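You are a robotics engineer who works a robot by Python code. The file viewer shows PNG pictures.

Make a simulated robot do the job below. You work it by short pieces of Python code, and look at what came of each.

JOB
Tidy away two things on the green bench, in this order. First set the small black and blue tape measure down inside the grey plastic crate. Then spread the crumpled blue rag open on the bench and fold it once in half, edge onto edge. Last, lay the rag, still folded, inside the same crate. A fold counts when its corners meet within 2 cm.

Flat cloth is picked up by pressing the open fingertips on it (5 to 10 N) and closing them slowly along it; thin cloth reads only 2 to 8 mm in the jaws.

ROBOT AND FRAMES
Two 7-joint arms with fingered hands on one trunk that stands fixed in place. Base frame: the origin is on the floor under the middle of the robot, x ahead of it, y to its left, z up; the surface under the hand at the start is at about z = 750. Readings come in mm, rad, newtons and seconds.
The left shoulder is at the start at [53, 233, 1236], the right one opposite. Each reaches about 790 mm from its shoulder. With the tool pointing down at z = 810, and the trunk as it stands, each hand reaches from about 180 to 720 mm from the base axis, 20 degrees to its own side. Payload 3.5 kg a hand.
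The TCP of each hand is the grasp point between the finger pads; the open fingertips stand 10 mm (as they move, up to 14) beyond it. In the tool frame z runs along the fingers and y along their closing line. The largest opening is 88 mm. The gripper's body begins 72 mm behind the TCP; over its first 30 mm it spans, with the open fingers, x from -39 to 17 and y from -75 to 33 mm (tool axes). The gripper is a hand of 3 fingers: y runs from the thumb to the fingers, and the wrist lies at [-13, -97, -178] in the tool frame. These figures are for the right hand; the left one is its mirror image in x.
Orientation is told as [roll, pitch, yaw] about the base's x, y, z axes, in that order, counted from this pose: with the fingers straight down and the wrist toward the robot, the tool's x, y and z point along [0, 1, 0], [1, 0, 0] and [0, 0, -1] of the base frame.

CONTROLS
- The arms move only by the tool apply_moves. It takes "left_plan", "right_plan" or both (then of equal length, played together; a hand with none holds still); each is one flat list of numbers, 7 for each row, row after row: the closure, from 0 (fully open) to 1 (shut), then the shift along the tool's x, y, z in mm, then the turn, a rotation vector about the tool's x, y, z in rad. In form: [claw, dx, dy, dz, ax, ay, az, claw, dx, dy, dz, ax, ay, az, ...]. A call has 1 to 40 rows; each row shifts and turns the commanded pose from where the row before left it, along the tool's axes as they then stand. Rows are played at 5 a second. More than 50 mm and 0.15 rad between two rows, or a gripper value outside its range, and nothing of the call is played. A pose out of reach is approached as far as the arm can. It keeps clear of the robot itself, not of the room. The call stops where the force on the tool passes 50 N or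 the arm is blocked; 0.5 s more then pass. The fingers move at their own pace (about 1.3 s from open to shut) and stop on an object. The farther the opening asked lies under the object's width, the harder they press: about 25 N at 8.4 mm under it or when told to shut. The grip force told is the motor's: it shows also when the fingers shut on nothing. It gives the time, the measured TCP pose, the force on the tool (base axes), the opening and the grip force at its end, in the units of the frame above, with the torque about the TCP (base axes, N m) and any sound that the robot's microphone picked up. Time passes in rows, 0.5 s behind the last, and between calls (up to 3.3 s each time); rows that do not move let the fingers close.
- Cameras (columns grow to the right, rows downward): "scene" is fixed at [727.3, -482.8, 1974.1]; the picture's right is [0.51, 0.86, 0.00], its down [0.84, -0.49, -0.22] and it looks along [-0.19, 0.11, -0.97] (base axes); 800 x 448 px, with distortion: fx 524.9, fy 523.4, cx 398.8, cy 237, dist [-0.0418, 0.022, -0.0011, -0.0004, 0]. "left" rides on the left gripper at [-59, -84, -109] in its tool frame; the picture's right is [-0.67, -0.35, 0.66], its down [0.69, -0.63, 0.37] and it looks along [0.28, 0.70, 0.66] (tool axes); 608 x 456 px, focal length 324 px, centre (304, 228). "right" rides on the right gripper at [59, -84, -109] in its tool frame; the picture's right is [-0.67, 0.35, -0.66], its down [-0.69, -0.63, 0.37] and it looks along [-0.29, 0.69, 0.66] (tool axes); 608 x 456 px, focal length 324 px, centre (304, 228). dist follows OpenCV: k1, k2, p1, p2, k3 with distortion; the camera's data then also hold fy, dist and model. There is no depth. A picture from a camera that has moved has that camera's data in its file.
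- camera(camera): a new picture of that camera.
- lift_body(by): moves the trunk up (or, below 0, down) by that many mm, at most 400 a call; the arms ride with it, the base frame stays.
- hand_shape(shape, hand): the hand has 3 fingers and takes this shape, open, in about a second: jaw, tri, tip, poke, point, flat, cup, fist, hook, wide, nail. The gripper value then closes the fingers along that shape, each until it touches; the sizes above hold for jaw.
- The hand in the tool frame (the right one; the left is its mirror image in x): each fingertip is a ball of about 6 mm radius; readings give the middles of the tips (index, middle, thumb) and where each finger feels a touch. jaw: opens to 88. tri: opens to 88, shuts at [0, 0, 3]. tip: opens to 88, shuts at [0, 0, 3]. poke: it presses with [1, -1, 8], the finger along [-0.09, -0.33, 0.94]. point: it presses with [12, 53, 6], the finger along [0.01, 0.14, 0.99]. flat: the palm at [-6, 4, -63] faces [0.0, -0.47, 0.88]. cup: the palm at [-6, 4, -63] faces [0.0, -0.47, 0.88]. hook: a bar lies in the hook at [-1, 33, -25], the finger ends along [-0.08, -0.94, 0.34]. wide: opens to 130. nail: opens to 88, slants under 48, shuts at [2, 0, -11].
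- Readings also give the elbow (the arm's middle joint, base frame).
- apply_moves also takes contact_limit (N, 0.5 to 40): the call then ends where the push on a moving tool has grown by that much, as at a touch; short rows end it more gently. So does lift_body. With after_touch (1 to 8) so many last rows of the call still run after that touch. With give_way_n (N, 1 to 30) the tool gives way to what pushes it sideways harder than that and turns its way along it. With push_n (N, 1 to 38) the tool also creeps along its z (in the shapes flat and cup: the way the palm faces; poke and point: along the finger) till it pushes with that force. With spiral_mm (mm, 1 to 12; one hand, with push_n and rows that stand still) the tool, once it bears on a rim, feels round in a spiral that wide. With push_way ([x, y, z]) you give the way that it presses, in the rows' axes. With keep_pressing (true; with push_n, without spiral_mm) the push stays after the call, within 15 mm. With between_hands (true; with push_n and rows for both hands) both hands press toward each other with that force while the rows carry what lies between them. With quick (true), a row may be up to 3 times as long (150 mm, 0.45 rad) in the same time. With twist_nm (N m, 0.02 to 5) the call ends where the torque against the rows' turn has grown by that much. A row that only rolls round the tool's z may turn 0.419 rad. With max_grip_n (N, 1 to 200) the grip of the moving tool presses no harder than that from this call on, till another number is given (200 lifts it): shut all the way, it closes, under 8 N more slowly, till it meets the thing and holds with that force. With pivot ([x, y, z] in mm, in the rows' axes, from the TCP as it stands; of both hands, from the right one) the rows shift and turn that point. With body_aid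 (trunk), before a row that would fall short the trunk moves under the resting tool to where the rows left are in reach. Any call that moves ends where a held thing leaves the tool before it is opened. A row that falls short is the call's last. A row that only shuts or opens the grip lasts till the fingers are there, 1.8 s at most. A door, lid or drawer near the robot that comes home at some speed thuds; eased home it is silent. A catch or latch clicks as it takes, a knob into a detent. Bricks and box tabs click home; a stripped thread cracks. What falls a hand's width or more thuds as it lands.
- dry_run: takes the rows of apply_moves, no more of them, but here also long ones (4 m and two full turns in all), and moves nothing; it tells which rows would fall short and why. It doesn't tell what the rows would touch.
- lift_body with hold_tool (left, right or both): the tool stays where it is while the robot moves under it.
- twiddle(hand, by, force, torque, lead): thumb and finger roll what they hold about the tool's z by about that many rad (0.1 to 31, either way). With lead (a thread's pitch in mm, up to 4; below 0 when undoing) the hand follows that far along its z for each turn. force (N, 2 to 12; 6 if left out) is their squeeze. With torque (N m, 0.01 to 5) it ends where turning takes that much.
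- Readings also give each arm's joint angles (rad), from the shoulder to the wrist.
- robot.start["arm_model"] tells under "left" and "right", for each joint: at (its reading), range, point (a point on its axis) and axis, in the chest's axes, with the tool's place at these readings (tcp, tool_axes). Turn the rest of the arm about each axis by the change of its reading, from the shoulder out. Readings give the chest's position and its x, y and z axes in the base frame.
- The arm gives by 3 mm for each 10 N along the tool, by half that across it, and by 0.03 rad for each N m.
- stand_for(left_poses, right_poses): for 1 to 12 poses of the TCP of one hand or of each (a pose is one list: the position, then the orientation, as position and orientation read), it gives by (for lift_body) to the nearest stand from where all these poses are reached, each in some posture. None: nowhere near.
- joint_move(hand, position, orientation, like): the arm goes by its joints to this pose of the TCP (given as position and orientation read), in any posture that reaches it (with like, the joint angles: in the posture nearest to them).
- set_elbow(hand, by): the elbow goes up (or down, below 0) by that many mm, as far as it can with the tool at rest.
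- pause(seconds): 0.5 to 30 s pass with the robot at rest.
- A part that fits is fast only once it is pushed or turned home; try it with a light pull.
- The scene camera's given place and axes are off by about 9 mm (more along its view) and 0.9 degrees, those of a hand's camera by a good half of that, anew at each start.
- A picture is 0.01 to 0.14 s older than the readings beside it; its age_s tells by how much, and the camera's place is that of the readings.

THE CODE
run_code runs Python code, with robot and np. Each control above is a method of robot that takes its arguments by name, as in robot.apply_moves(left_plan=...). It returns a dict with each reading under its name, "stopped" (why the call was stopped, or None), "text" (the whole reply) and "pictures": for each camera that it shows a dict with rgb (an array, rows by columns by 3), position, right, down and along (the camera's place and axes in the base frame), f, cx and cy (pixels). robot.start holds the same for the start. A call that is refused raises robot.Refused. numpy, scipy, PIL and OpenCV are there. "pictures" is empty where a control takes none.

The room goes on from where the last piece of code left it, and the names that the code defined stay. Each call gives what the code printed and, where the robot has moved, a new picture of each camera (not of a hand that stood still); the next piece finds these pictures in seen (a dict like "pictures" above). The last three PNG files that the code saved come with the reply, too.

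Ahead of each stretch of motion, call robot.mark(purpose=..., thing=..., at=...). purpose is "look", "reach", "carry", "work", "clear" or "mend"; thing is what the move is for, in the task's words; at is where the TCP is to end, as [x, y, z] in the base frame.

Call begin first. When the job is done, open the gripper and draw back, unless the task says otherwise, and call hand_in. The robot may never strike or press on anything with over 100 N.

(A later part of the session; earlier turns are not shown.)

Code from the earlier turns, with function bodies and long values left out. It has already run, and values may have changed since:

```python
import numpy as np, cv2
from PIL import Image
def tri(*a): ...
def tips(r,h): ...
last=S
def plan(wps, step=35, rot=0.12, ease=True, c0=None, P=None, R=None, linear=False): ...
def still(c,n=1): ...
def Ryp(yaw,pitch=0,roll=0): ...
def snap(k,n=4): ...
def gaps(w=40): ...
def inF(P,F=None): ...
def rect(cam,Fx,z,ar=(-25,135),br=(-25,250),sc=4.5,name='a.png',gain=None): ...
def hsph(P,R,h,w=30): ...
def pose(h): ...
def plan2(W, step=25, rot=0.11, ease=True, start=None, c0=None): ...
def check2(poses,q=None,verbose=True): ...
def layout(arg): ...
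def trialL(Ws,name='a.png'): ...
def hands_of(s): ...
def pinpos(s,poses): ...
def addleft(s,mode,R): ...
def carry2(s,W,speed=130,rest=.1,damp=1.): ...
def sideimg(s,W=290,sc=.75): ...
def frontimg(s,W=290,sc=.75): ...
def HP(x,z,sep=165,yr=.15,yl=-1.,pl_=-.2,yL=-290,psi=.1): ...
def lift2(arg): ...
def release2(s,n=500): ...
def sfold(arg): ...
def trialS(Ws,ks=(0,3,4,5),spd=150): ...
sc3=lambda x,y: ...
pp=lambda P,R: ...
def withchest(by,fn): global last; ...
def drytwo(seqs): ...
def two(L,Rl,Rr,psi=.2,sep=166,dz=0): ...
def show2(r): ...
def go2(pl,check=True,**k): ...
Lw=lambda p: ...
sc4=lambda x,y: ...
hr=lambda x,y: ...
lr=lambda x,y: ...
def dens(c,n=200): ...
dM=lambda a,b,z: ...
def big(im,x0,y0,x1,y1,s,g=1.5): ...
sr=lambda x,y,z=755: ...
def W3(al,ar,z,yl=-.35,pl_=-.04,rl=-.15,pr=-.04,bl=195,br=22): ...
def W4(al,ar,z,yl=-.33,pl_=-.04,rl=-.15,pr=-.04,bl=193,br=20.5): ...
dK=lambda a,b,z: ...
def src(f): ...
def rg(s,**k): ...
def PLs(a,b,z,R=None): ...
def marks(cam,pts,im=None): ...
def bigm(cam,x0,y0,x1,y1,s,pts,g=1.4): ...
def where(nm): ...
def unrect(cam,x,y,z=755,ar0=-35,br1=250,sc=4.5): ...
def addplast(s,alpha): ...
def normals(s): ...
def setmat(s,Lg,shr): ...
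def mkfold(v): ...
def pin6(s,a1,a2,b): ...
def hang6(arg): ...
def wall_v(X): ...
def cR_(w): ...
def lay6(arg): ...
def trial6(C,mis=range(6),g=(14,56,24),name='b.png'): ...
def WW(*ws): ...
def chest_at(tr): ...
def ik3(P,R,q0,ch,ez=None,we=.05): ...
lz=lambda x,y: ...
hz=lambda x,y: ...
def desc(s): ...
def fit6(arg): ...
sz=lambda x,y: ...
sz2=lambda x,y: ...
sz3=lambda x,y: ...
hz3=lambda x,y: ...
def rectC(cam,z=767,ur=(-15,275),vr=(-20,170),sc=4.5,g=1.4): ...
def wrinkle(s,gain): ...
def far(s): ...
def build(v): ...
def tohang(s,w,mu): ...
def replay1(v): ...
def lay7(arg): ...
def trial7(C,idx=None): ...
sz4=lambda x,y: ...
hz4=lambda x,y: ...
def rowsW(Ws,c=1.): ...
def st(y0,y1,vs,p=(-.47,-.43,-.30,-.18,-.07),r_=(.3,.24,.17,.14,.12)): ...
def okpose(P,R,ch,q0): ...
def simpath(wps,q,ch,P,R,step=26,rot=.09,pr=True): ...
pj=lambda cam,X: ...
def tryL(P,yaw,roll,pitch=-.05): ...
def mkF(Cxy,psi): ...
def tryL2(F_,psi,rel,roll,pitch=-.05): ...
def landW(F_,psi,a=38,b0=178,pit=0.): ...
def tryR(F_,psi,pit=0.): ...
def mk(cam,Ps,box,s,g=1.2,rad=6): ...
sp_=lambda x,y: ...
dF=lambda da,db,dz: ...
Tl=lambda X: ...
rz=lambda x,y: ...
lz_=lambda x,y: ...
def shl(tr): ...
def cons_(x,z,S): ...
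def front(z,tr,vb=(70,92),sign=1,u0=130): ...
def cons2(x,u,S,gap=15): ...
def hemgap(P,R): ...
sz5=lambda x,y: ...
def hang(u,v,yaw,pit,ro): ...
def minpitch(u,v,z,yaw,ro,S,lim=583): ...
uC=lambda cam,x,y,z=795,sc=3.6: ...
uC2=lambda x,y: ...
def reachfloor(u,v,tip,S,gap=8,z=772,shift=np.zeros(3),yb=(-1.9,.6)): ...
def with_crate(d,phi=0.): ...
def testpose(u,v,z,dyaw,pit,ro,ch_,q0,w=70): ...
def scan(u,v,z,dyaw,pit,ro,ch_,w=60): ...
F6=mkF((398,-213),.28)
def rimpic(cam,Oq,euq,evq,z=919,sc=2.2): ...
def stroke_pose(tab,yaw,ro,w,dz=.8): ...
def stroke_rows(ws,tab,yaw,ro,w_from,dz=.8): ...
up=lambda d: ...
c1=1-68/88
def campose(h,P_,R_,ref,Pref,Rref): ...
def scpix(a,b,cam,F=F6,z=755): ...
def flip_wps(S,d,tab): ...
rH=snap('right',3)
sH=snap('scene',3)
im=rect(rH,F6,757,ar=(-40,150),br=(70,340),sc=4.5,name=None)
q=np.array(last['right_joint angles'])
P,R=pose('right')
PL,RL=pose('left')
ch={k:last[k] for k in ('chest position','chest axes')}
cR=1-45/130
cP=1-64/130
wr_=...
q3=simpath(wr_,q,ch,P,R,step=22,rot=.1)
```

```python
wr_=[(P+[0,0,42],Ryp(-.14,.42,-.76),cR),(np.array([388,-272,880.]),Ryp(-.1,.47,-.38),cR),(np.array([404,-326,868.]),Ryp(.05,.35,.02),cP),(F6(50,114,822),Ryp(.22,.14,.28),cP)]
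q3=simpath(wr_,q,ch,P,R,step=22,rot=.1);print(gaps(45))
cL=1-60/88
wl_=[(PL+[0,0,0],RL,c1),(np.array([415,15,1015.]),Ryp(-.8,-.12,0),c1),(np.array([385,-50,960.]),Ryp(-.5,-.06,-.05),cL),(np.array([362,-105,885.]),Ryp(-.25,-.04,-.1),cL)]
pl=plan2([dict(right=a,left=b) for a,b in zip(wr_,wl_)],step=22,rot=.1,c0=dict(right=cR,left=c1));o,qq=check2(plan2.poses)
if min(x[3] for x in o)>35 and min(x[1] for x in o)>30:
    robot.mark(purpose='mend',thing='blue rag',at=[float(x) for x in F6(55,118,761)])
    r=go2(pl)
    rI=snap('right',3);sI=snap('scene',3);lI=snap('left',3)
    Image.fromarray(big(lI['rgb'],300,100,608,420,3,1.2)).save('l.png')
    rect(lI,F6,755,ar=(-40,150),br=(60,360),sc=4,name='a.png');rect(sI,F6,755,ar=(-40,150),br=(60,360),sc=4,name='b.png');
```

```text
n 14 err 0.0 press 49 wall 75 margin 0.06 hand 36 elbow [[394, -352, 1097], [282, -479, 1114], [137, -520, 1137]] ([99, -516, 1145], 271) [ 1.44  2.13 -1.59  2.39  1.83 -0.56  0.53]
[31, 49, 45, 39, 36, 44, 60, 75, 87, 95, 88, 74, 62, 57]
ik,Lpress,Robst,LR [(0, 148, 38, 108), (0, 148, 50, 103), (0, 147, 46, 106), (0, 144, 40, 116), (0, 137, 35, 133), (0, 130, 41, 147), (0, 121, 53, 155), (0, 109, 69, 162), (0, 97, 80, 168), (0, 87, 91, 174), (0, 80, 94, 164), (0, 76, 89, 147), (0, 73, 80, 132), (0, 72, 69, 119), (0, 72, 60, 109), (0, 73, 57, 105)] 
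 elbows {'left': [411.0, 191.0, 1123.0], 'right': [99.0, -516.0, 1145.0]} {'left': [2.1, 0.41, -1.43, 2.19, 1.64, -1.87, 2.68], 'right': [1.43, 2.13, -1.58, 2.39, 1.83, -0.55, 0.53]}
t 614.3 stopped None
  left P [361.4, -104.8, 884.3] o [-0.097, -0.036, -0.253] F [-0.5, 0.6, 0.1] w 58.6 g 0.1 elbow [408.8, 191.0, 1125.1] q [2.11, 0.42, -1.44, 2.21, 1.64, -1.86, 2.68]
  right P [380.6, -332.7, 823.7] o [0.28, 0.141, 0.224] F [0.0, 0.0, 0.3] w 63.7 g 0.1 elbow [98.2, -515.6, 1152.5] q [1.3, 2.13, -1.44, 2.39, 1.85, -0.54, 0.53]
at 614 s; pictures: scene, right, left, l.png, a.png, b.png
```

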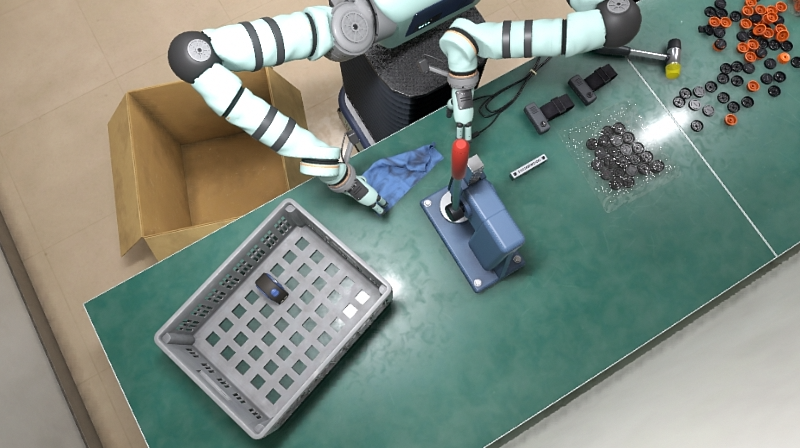

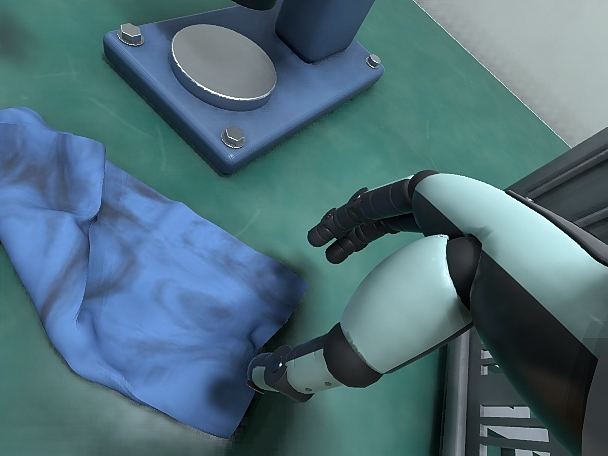

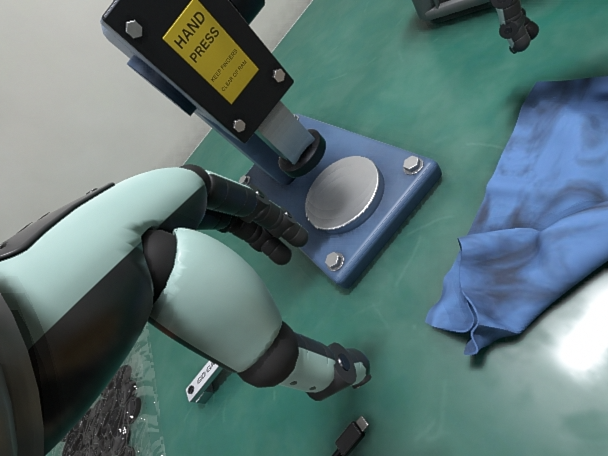

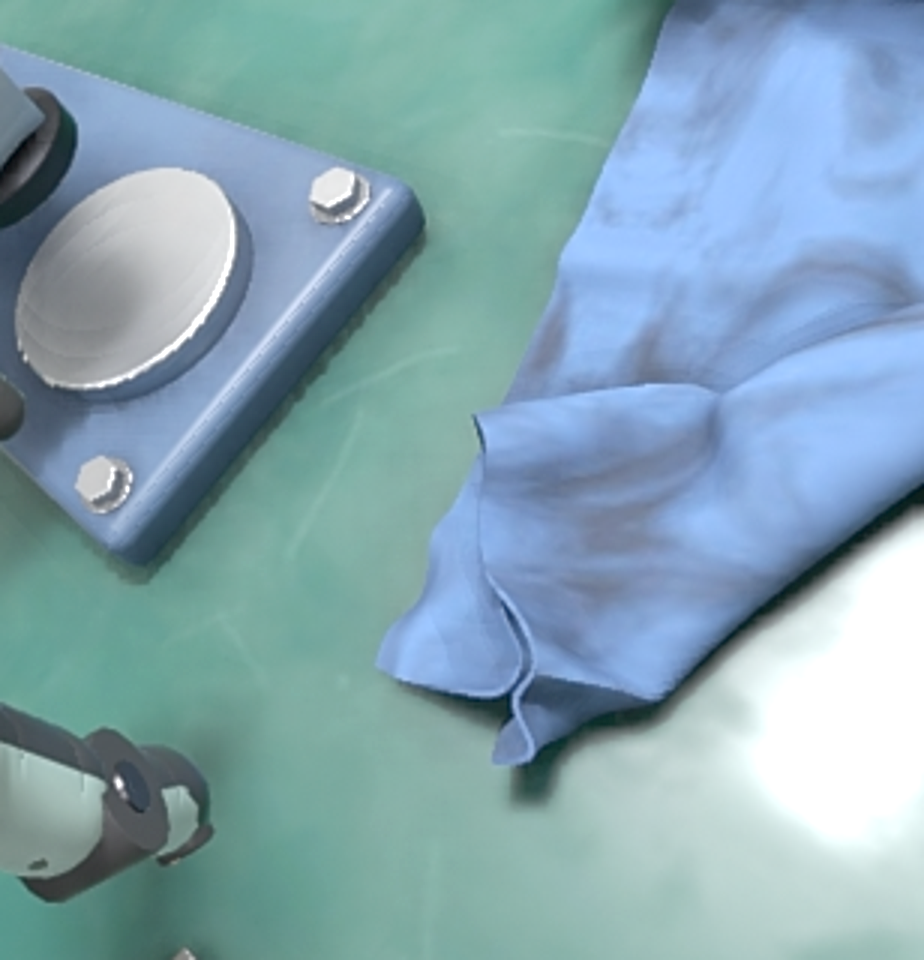

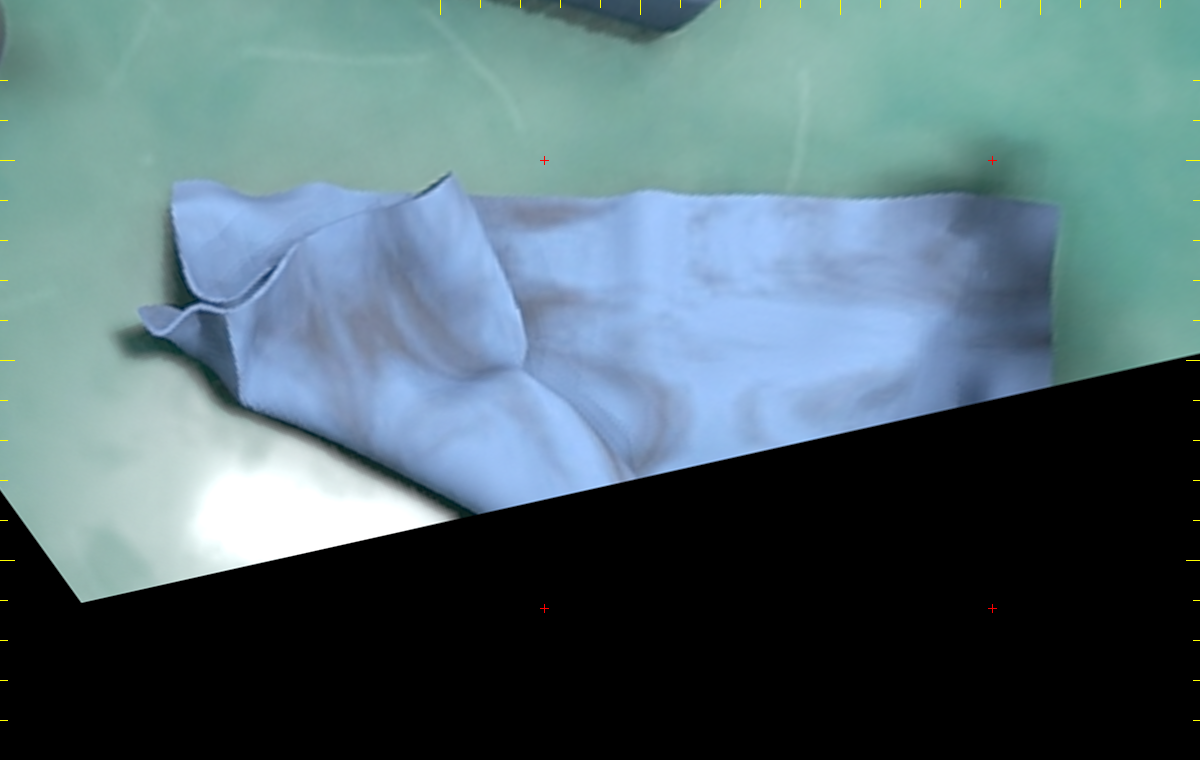

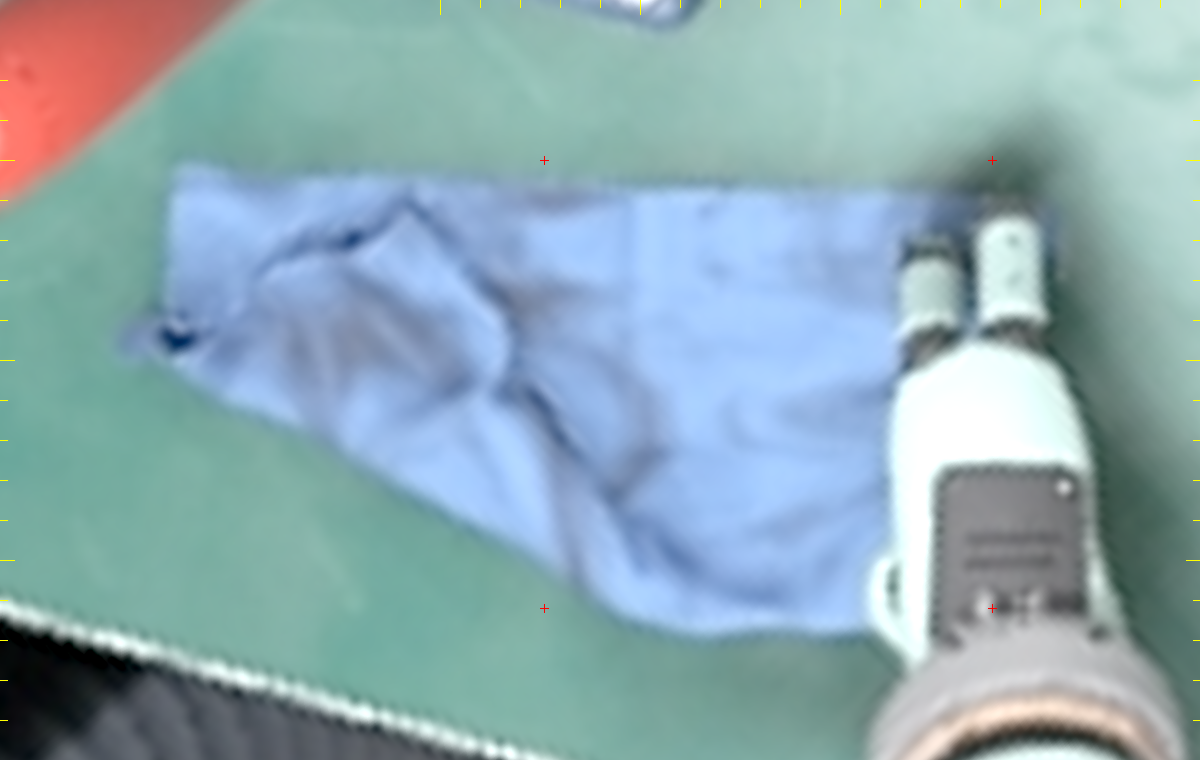

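```python
pts={'A':((418,60),(376,665)),'tipB':((78,310),(497,763)),'Bk':((85,450),(528,757)),'k2':((90,675),(662,698)),'loop':((778,640),(476,417)),'in1':((335,527),(500,695)),'out1':((335,612),(528,678)),'mid':((545,530),(487,575)),'kink':((563,920),(720,395))}
for nm,(a,b) in pts.items():
    X,e=tri((rH,(90+a[0]/4,40+a[1]/4)),(lI,(300+b[0]/3,100+b[1]/3)));print(nm,inF(X,F6),e)
rect(rI,F6,755,ar=(-40,150),br=(60,360),sc=4,name='a.png');
Image.fromarray(big(lI['rgb'],410,220,550,370,7,1.2)).save('l.png')
```

```text
A [  4.1 316.5 757.5] [2.9, 2.9]
tipB [ 39.3 324.8 768. ] [2.8, 2.8]
Bk [ 46.2 321.5 775.9] [2.8, 2.8]
k2 [ 60.1 298.2 759. ] [2.7, 2.7]
loop [ 12.7 257.7 781.5] [2.8, 2.8]
in1 [ 40.5 314.2 790.2] [4.0, 4.0]
out1 [ 44.3 309.2 790.1] [3.6, 3.6]
mid [ 26.3 291.  779.4] [3.7, 3.7]
kink [ 51.7 234.2 767. ] [3.3, 3.3]
at 614 s; pictures: a.png, l.png
```

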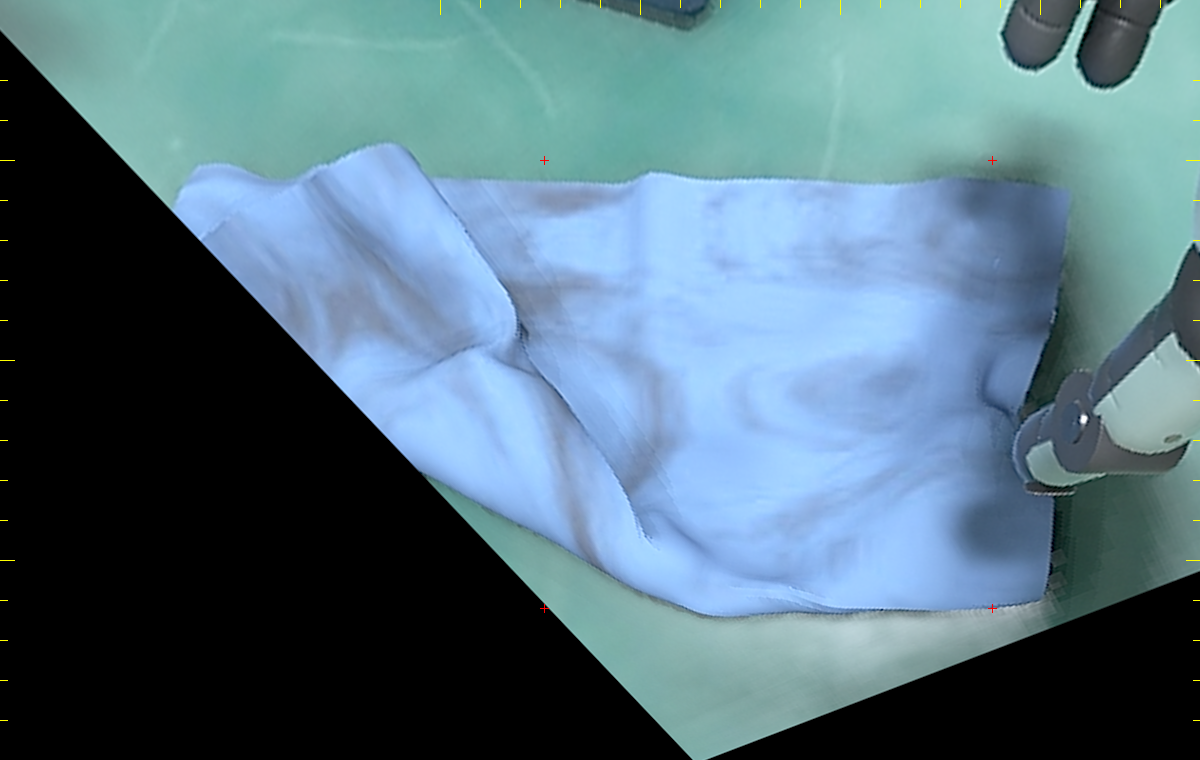

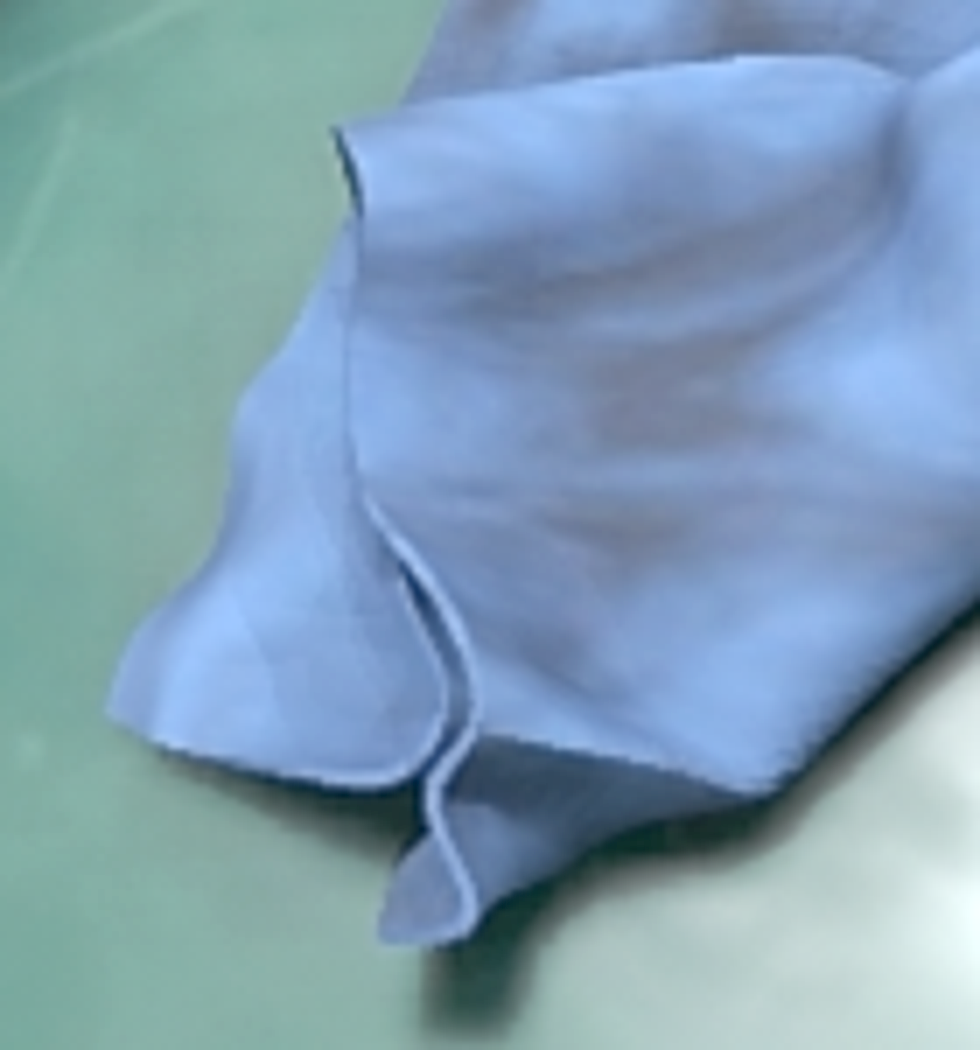

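```python
q=np.array(last['right_joint angles']);P,R=pose('right')
ch={k:last[k] for k in ('chest position','chest axes')}
cP=1-50/130
pin=F6(70,122,761);Rp=Ryp(.3,.02,.34)
q3=simpath([(pin+[0,0,14],Rp,cP),(pin,Rp,cP)],q,ch,P,R,step=14);print(gaps(50))
pin2=F6(58,76,761);Rp2=Ryp(.19,.02,.2)
q4=simpath([(pin2,Rp2,cP)],q3,ch,pin,Rp,step=10);print(gaps(50))
p1=plan([(pin+[0,0,12],Rp,cP)],step=14,c0=1-64/130)
p2=plan([(pin-[0,0,6],Rp,cP)],step=3,c0=cP,P=pin+[0,0,12],R=Rp,ease=False)
print(robot.dry_run(right_plan=p1+p2)['text'][:300])
for pit_ in (0,.02,.04):
    Rx=Ryp(.3,pit_,.34);print(pit_,[(Rx@np.array(t))[2].round(1) for t in ([5,31,3.2],[-9,31,2.6],[0,-31,2])])
```

```text
n 6 err 0.0 press 220 wall 35 margin 0.12 hand 33 elbow [[100, -516, 1151], [116, -523, 1133]] ([116, -523, 1133], 282) [ 1.27  2.05 -1.76  2.34  1.9  -0.12 -0.02]
[57, 55, 49, 39, 34, 33]
 n 6 err 0.0 press 230 wall 24 margin 0.17 hand 22 elbow [[116, -522, 1134], [111, -523, 1132]] ([111, -523, 1132], 292) [ 1.4   2.07 -1.84  2.3   1.08 -0.22  0.85]
[32, 29, 27, 25, 23, 22]
every row is in reach
right fingertips at the last pose, as now bent (base frame): [[393.0, -314.0, 752.0], [398.0, -328.0, 748.0], [322.0, -341.0, 752.0]]
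0 [np.float64(-1.3), np.float64(-5.5), np.float64(-1.9)]
0.02 [np.float64(-2.0), np.float64(-6.1), np.float64(-1.3)]
0.04 [np.float64(-2.6), np.float64(-6.7), np.float64(-0.6)]
at 614 s; pictures: scene
```

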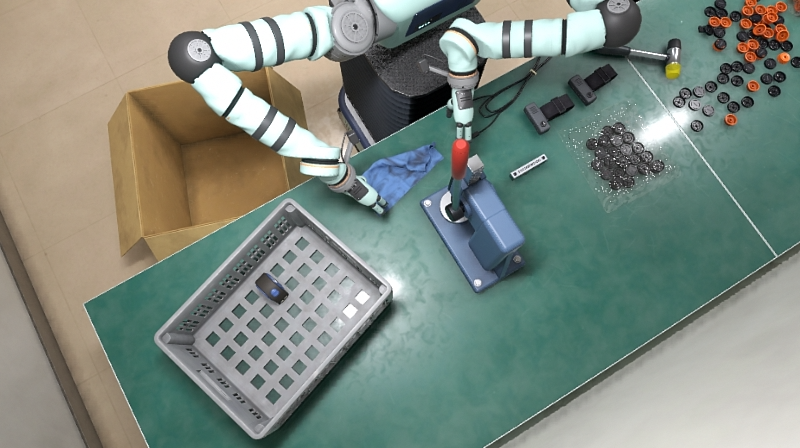

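```python
Rp=Ryp(.3,-.052,.32);pin=F6(70,122,762)
q3=simpath([(pin+[0,0,14],Rp,cP),(pin,Rp,cP)],q,ch,P,R,step=14)
Rp2=Ryp(.19,-.03,.14);pin2=F6(58,79,761)
q4=simpath([(pin2,Rp2,cP)],q3,ch,pin,Rp,step=10);print(gaps(50))
p1=plan([(pin+[0,0,12],Rp,cP)],step=14,c0=1-64/130)
p2=plan([(pin-[0,0,6],Rp,cP)],step=3,c0=cP,P=pin+[0,0,12],R=Rp,ease=False)
r=go2(dict(right_plan=p1+p2),contact_limit=3);print([inF(t,F6) for t in tips(r,'right')])
```

```text
n 6 err 0.0 press 221 wall 40 margin 0.1 hand 38 elbow [[99, -515, 1152], [107, -523, 1131]] ([107, -523, 1131], 277) [ 1.4   2.07 -1.93  2.36  1.88 -0.03 -0.13]
 n 6 err 0.0 press 232 wall 38 margin 0.15 hand 36 elbow [[117, -520, 1141], [148, -503, 1170]] ([148, -503, 1170], 283) [ 0.2   2.14 -0.74  2.34  2.68  0.24 -0.86]
[38, 37, 37, 36, 36, 36]
t 618.1 stopped stopped in row 11 (right hand): the force on the tool changed by as much as was asked; the commanded pose now lies on the row's line, as far along as the tool got
  left P [361.1, -104.6, 884.6] o [-0.097, -0.036, -0.253] F [0.8, 0.7, 1.1] w 58.6 g 0.1 elbow [408.9, 191.5, 1126.5] q [2.12, 0.42, -1.43, 2.21, 1.65, -1.86, 2.68]
  right P [360.0, -331.8, 762.6] o [0.321, -0.048, 0.3] F [0.3, 0.6, 1.3] w 50.5 g 0.0 elbow [102.4, -521.8, 1132.4] q [1.35, 2.1, -1.86, 2.39, 1.88, -0.04, -0.1]
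[array([ 38.8, 126.5, 762.2]), array([ 37.9, 113.3, 758.4]), array([101.1, 121.4, 758.6])]
at 618 s; pictures: scene, right
```

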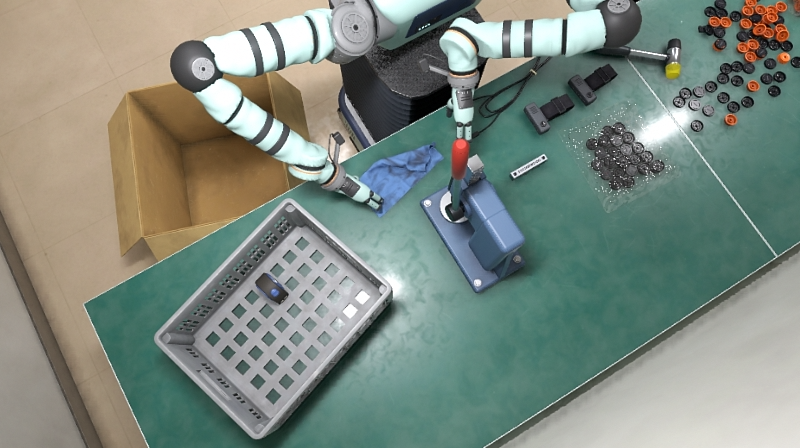

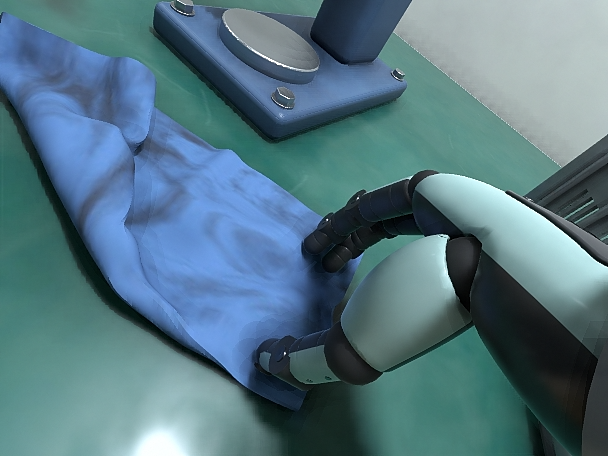

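```python
q=np.array(last['right_joint angles']);P,R=pose('right')
ch={k:last[k] for k in ('chest position','chest axes')}
for mid,end in (((.3,-.045,.26,F6(62,114,762)),(.19,-.03,.14)),((.27,-.04,.22,F6(62,114,762)),(.19,-.02,.08)),((.24,-.05,.32,F6(58,112,762)),(.19,-.03,.14)),((.2,-.045,.27,F6(60,112,762)),(.19,-.02,.05))):
    q4=simpath([(mid[3],Ryp(*mid[:3]),cP),(F6(56,79,761.5),Ryp(*end),cP)],q,ch,P,R,step=8,rot=.04)
```

```text
n 7 err 0.0 press 227 wall 38 margin 0.14 hand 36 elbow [[105, -523, 1127], [90, -527, 1109]] ([88, -526, 1108], 279) [ 1.9   2.14 -2.31  2.35  0.88 -0.34  0.97]
 n 9 err 0.0 press 224 wall 41 margin 0.12 hand 38 elbow [[118, -519, 1141], [156, -498, 1173]] ([164, -491, 1182], 275) [ 0.05  2.21 -0.59  2.37  2.7   0.33 -0.88]
 n 8 err 0.0 press 228 wall 35 margin 0.15 hand 33 elbow [[111, -522, 1132], [148, -504, 1165]] ([152, -499, 1173], 281) [ 0.19  2.17 -0.72  2.35  2.61  0.25 -0.77]
 n 10 err 0.0 press 223 wall 40 margin 0.06 hand 38 elbow [[116, -520, 1140], [150, -503, 1166]] ([164, -491, 1181], 271) [ 0.05  2.21 -0.58  2.39  2.8   0.37 -1.02]
at 618 s; pictures: none, as the robot has not moved
```

```python
wps=[(F6(62,114,762.4),Ryp(.3,-.045,.26),cP),(F6(56,79,761.6),Ryp(.19,-.03,.14),cP)]
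r=go2(dict(right_plan=still(cP,2)+plan(wps,step=7,rot=.035,c0=cP)),push_n=4);print([inF(t,F6) for t in tips(r,'right')],r.get('right_mean force'))
rI=snap('right',3);sI=snap('scene',3);lI=snap('left',3)
rect(lI,F6,755,ar=(-60,130),br=(30,330),sc=4,name='a.png');rect(sI,F6,755,ar=(-60,130),br=(30,330),sc=4,name='b.png');
```

```text
t 620.6 stopped None
  left P [360.1, -104.1, 883.8] o [-0.097, -0.036, -0.253] F [0.7, 0.5, -1.0] w 58.6 g 0.1 elbow [409.3, 188.1, 1126.5] q [2.14, 0.43, -1.42, 2.21, 1.66, -1.86, 2.68]
  right P [383.3, -366.0, 761.4] o [0.139, -0.03, 0.189] F [-0.2, 2.1, 7.2] w 50.1 g 0.1 elbow [155.9, -489.9, 1183.0] q [0.14, 2.22, -0.68, 2.37, 2.46, 0.28, -0.61]
[array([ 25.4,  83.4, 759.5]), array([ 26.1,  69.6, 758.1]), array([ 87.3,  85. , 758.3])] None
at 621 s; pictures: scene, right, a.png, b.png
```

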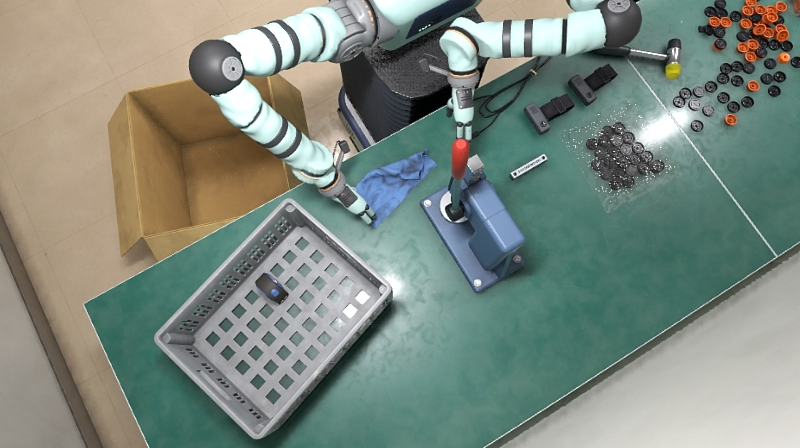

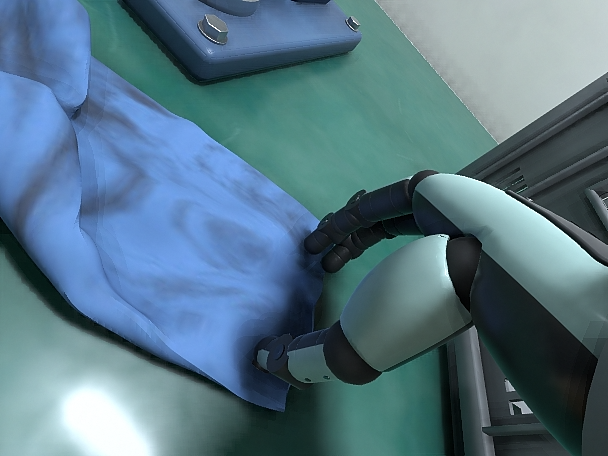

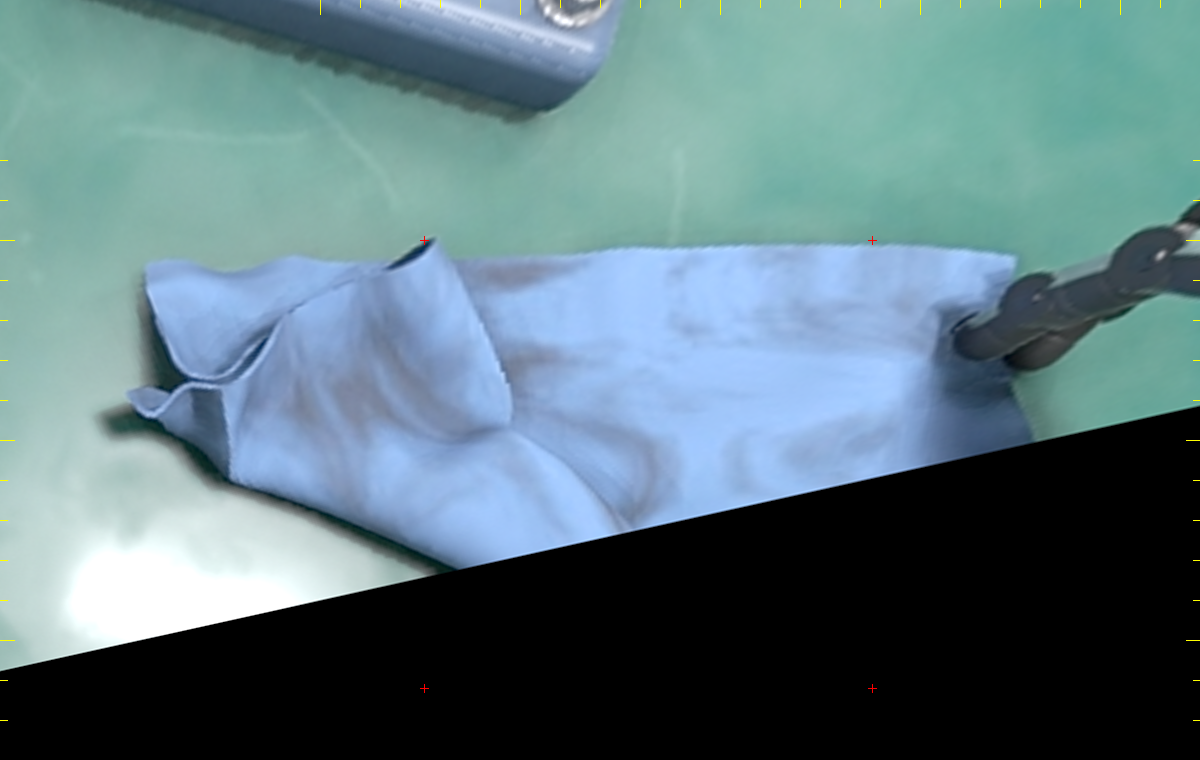

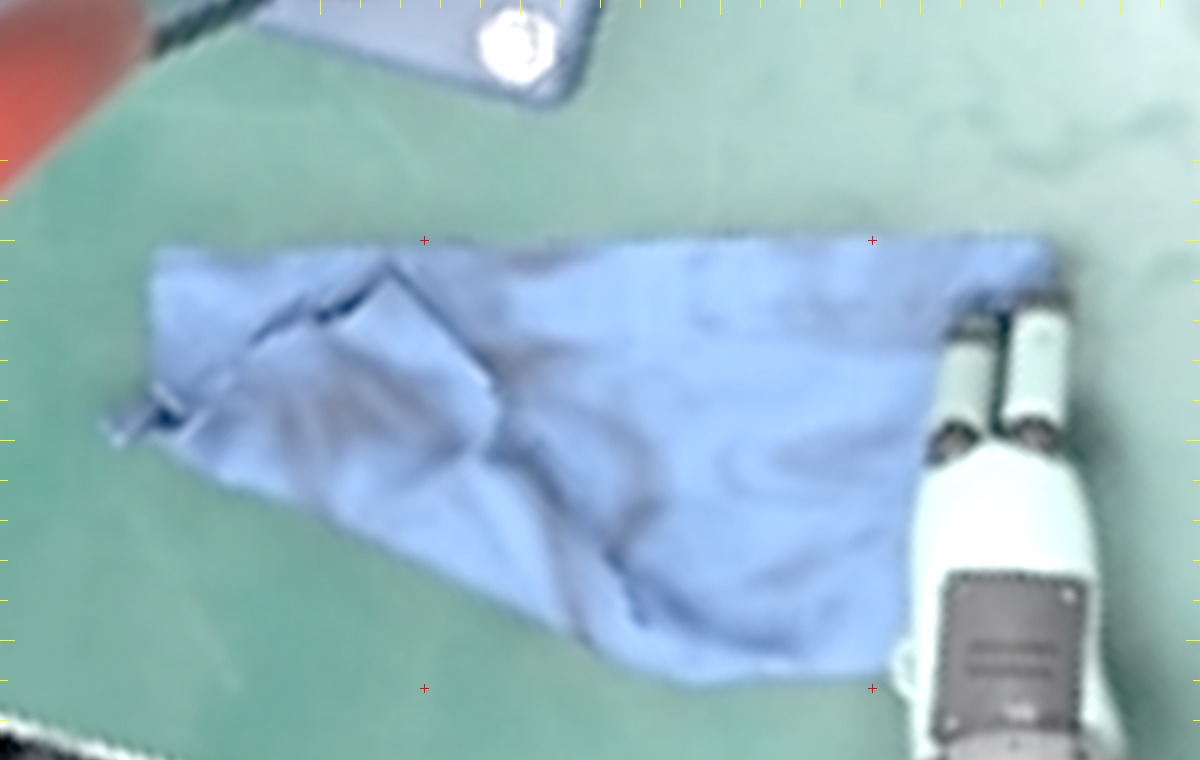

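```python
PL,RL=pose('left')
for yaw,ro,pit0,pit1 in ((-.25,-.15,.15,.45),(-.5,-.15,.15,.4),(-.8,-.1,.1,.3),(-1.1,0,0,.1)):
    wl=[(F6(8,290,815),Ryp(yaw,pit0,ro),.95),(F6(10,280,772),Ryp(yaw,pit0,ro),1.),(F6(55,274,771),Ryp(yaw,(pit0+pit1)/2,ro),1.),(F6(108,274,770),Ryp(yaw,pit1,ro),1.)]
    pl=plan2([dict(left=w) for w in wl],step=15,rot=.08,c0=dict(left=cL));o,qq=check2(plan2.poses,verbose=False)
    print(yaw,min(x[1] for x in o),min(x[3] for x in o),qq['left'].round(2),robot.dry_run(**pl)['text'][:130].replace('\n',' '))
```

```text
-0.25 17 71 [ 1.86  0.03 -1.45  1.73  1.72 -1.65  2.45] every row is in reach left fingertips at the last pose, as now bent (base frame): [[310.0, -208.0, 753.0], [312.0, -193.0, 750.0],
-0.5 18 88 [ 1.84  0.04 -1.44  1.74  1.66 -1.6   2.18] every row is in reach left fingertips at the last pose, as now bent (base frame): [[307.0, -215.0, 755.0], [313.0, -202.0, 752.0],
-0.8 24 91 [ 1.83  0.04 -1.44  1.78  1.56 -1.55  1.88] every row is in reach left fingertips at the last pose, as now bent (base frame): [[301.0, -223.0, 758.0], [311.0, -212.0, 755.0],
-1.1 34 88 [ 1.78  0.08 -1.47  1.9   1.3  -1.48  1.64] every row is in reach left fingertips at the last pose, as now bent (base frame): [[292.0, -229.0, 764.0], [306.0, -222.0, 763.0],
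at 621 s; pictures: scene
```

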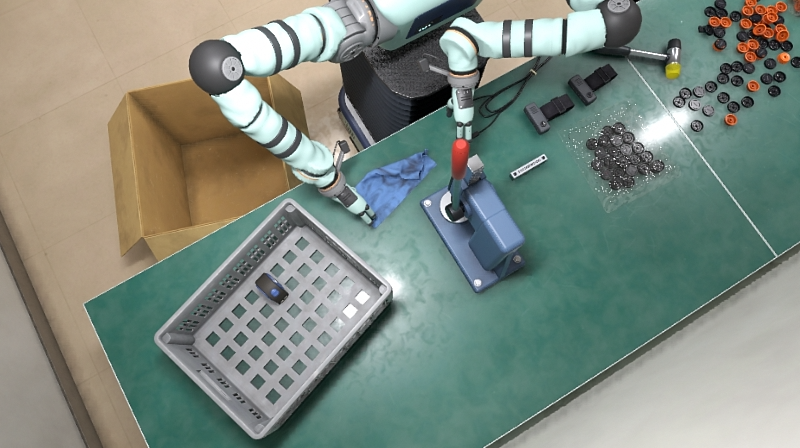

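```python
Rs=Ryp(-1.2,-.4,-.15)
wl=[(F6(12,312,830),Ryp(-.8,-.22,-.12),.8),(F6(6,290,788),Rs,1.),(F6(8,277,771),Rs,1.),(F6(35,272,770),Rs,1.),(F6(66,270,770),Rs,1.)]
pl=plan2([dict(left=w) for w in wl+[(F6(110,272,769),Ryp(-1.2,-.3,-.25),1.)]],step=15,rot=.08,c0=dict(left=cL));o,qq=check2(plan2.poses)
print(robot.dry_run(**pl)['text'][:130])
print([min(p[2]-r_ for p,r_ in hsph(P_,R_,'left',2)[:9]).round() for P_,R_ in plan2.poses['left']])
```

```text
ik,Lpress,Robst,LR [(0, 74, 42, 122), (0, 74, 42, 124), (0, 74, 42, 127), (0, 75, 42, 132), (0, 74, 42, 138), (0, 69, 42, 146), (0, 65, 42, 154), (0, 61, 42, 163), (0, 57, 42, 174), (0, 53, 42, 175), (0, 49, 42, 174), (0, 45, 42, 174), (0, 42, 42, 171), (0, 39, 42, 165), (0, 38, 42, 155), (0, 41, 42, 148), (0, 56, 42, 145), (0, 69, 42, 137), (0, 82, 42, 128), (0, 95, 42, 120), (0, 108, 42, 113), (0, 119, 42, 107), (0, 124, 42, 104)] 
 elbows {'left': [411.0, 206.0, 955.0], 'right': [159.0, -488.0, 1183.0]} {'left': [1.62, 0.31, -1.59, 2.07, 0.58, -0.92, 1.67], 'right': [0.14, 2.22, -0.68, 2.37, 2.46, 0.28, -0.61]}
every row is in reach
left fingertips at the last pose, as now bent (base frame): [[287.0, -232.0, 779.0], [301.0, -228.0, 774.0],
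[np.float64(916.0), np.float64(908.0), np.float64(899.0), np.float64(891.0), np.float64(882.0), np.float64(874.0), np.float64(865.0), np.float64(857.0), np.float64(848.0), np.float64(840.0), np.float64(831.0), np.float64(823.0), np.float64(813.0), np.float64(802.0), np.float64(789.0), np.float64(786.0), np.float64(786.0), np.float64(786.0), np.float64(786.0), np.float64(787.0), np.float64(788.0), np.float64(789.0), np.float64(790.0)]
at 621 s; pictures: scene
```

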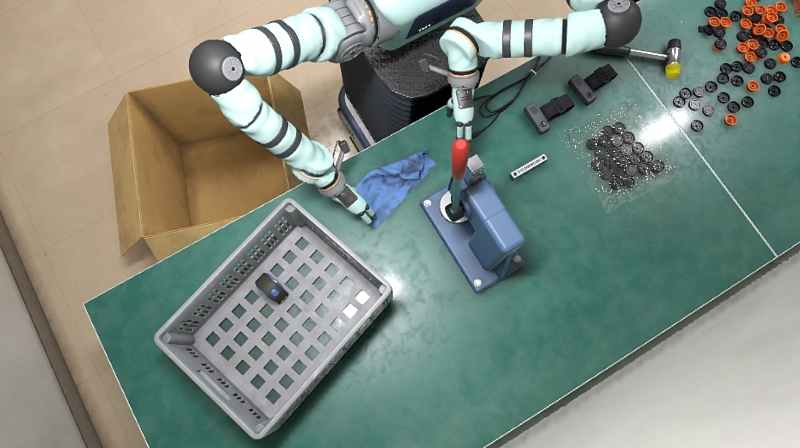

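```python
robot.mark(purpose='mend',thing='blue rag',at=[float(x) for x in F6(110,272,769)])
pl=plan2([dict(left=w) for w in wl],step=15,rot=.08,c0=dict(left=cL))
r=go2(pl)
rI=snap('right',3);sI=snap('scene',3);lI=snap('left',3)
Image.fromarray(big(lI['rgb'],230,100,608,400,3,1.2)).save('l.png');rect(sI,F6,755,ar=(-40,150),br=(30,330),sc=4,name='b.png');
```

```text
t 625.0 stopped None
  left P [321.6, -186.7, 769.6] o [-0.149, -0.399, -1.201] F [-0.3, 0.0, -0.6] w 0.0 g 13.9 elbow [407.5, 237.9, 941.6] q [1.53, 0.39, -1.56, 2.08, 0.45, -0.9, 1.57]
  right P [383.9, -366.7, 762.3] o [0.137, -0.026, 0.189] F [0.6, -0.7, 7.4] w 52.4 g 1.3 elbow [157.5, -489.9, 1183.6] q [0.09, 2.22, -0.64, 2.36, 2.49, 0.28, -0.64]
at 625 s; pictures: scene, left, l.png, b.png
```

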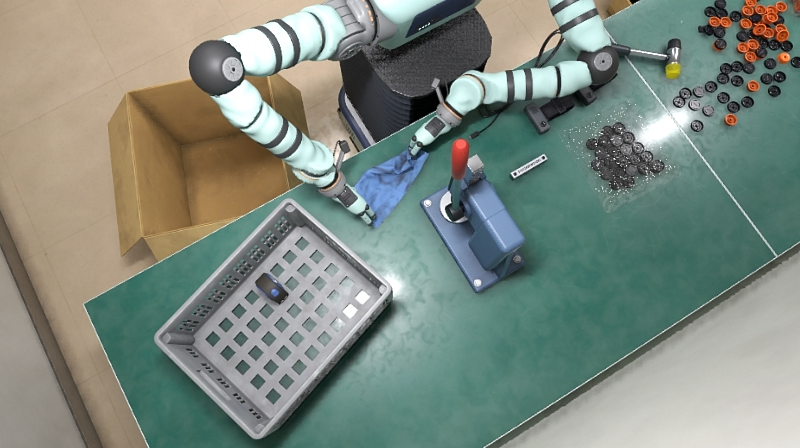

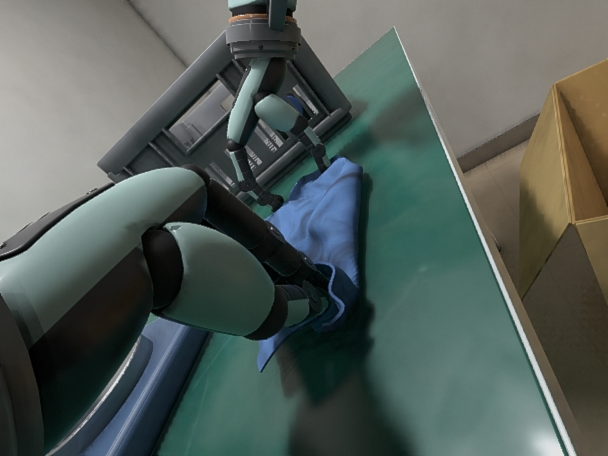

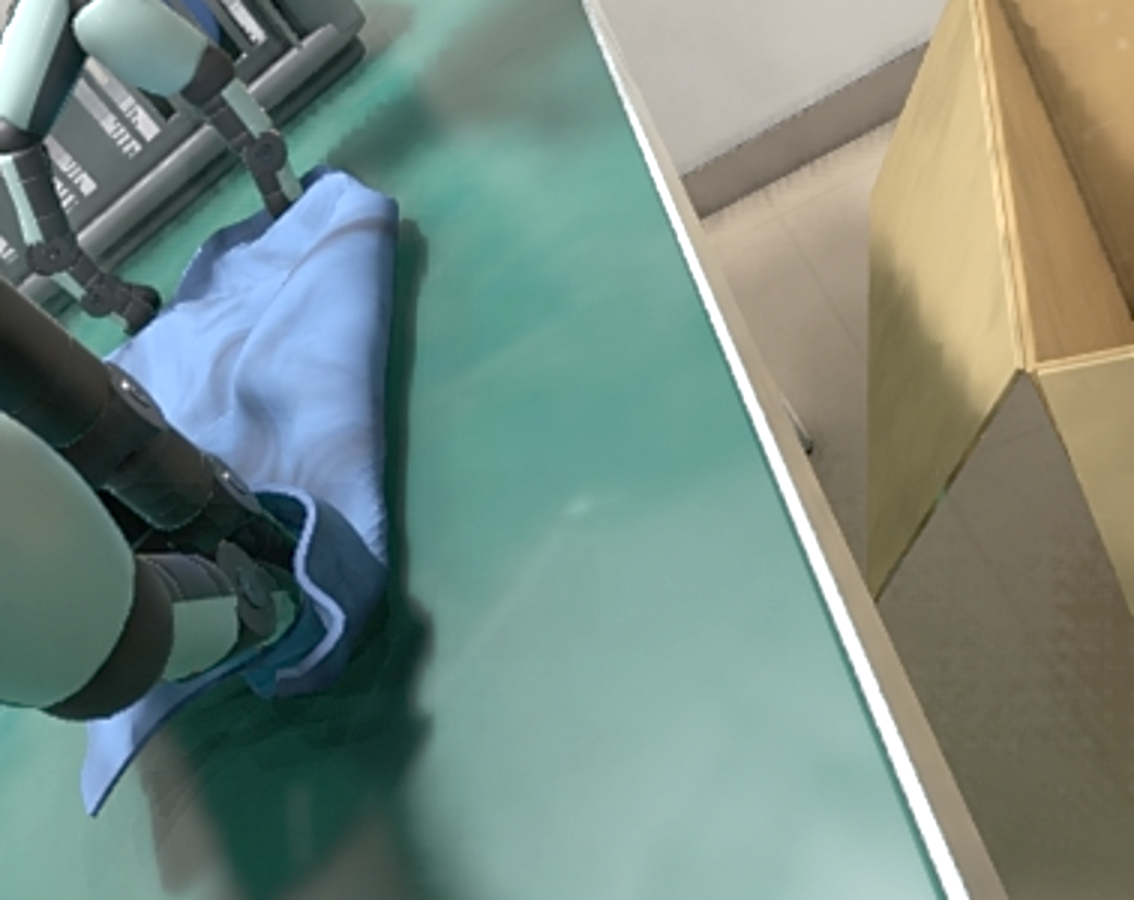

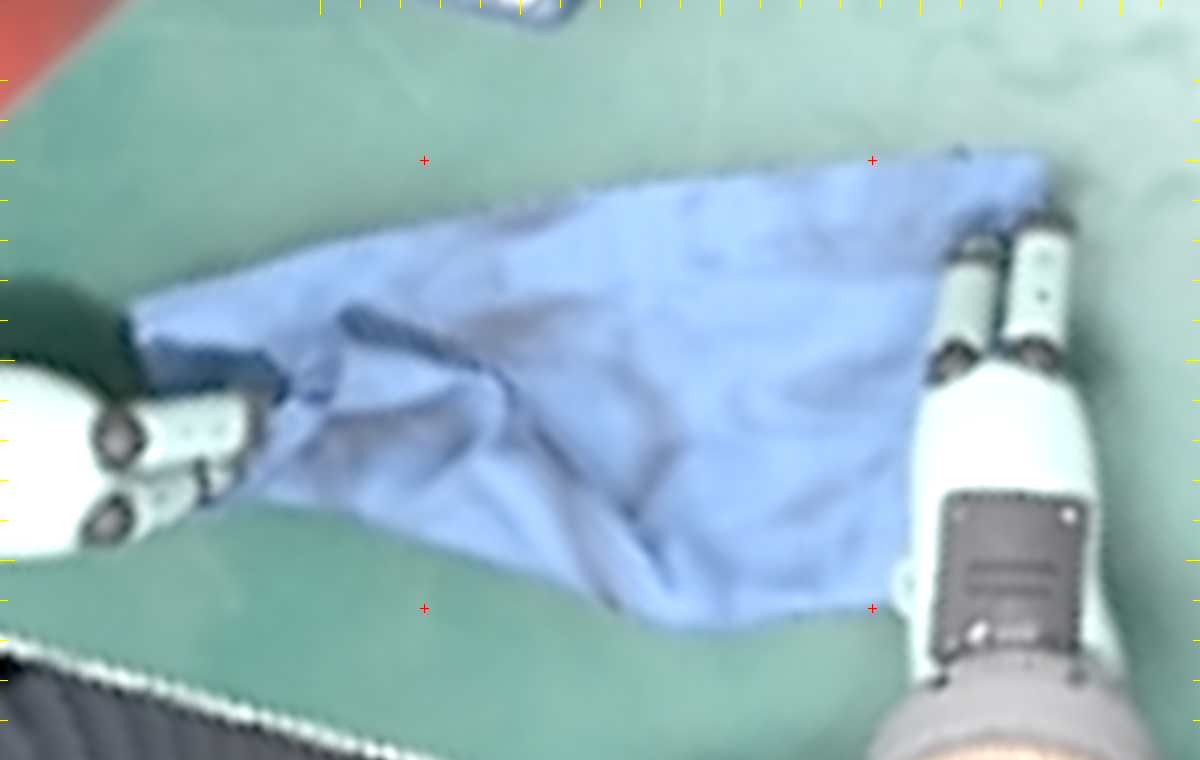

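```python
PL,RL=pose('left')
for yaw,ro in ((-.1,-.15),(.05,-.15),(.15,-.15),(.25,-.15),(.1,-.3),(.25,-.3),(.2,0)):
    wl=[(F6(50,280,774),Ryp(-.5,0,-.15),1.),(F6(52,278,766),Ryp(yaw,.3,ro),1.),(F6(60,276,765),Ryp(yaw,.06,ro),0.)]
    pl=plan2([dict(left=w) for w in wl],step=15,rot=.1,c0=dict(left=1.));o,qq=check2(plan2.poses,verbose=False)
    print(yaw,ro,max(x[0] for x in o),min(x[1] for x in o),min(x[3] for x in o),qq['left'].round(2),robot.dry_run(**pl)['text'][:110].replace('\n',' '))
```

```text
-0.1 -0.15 0 45 80 [ 1.74  0.02 -1.48  1.86  1.46 -2.07  2.85] every row is in reach left fingertips at the last pose, as now bent (base frame): [[329.0, -183.0, 764.0], [32
0.05 -0.15 0 46 69 [ 1.2  -0.16 -1.2   1.8   1.43 -2.79  2.97] every row is in reach left fingertips at the last pose, as now bent (base frame): [[329.0, -182.0, 763.0], [32
0.15 -0.15 0 48 61 [ 2.85 -0.26 -2.01  1.76  1.85 -0.86  2.97] left hand would fall short: row 18 (row 18: the arm would meet the robot's body; short by 3.0 mm and 0.07 rad;
0.25 -0.15 0 50 52 [ 2.88 -0.29 -2.01  1.72  1.98 -0.88  2.97] left hand would fall short: row 18, 19 (row 18: the arm would meet the robot's body; short by 2.0 mm and 0.07 
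0.1 -0.3 0 48 84 [ 1.21 -0.08 -1.25  1.89  1.26 -2.58  2.97] every row is in reach left fingertips at the last pose, as now bent (base frame): [[329.0, -183.0, 764.0], [32
0.25 -0.3 0 51 72 [ 0.93 -0.24 -1.15  1.83  1.09 -2.83  2.97] every row is in reach left fingertips at the last pose, as now bent (base frame): [[329.0, -182.0, 764.0], [32
0.2 0 0 47 38 [ 2.36 -0.16 -1.77  1.63  1.92 -1.59  2.97] every row is in reach left fingertips at the last pose, as now bent (base frame): [[329.0, -182.0, 763.0], [32
at 625 s; pictures: scene
```

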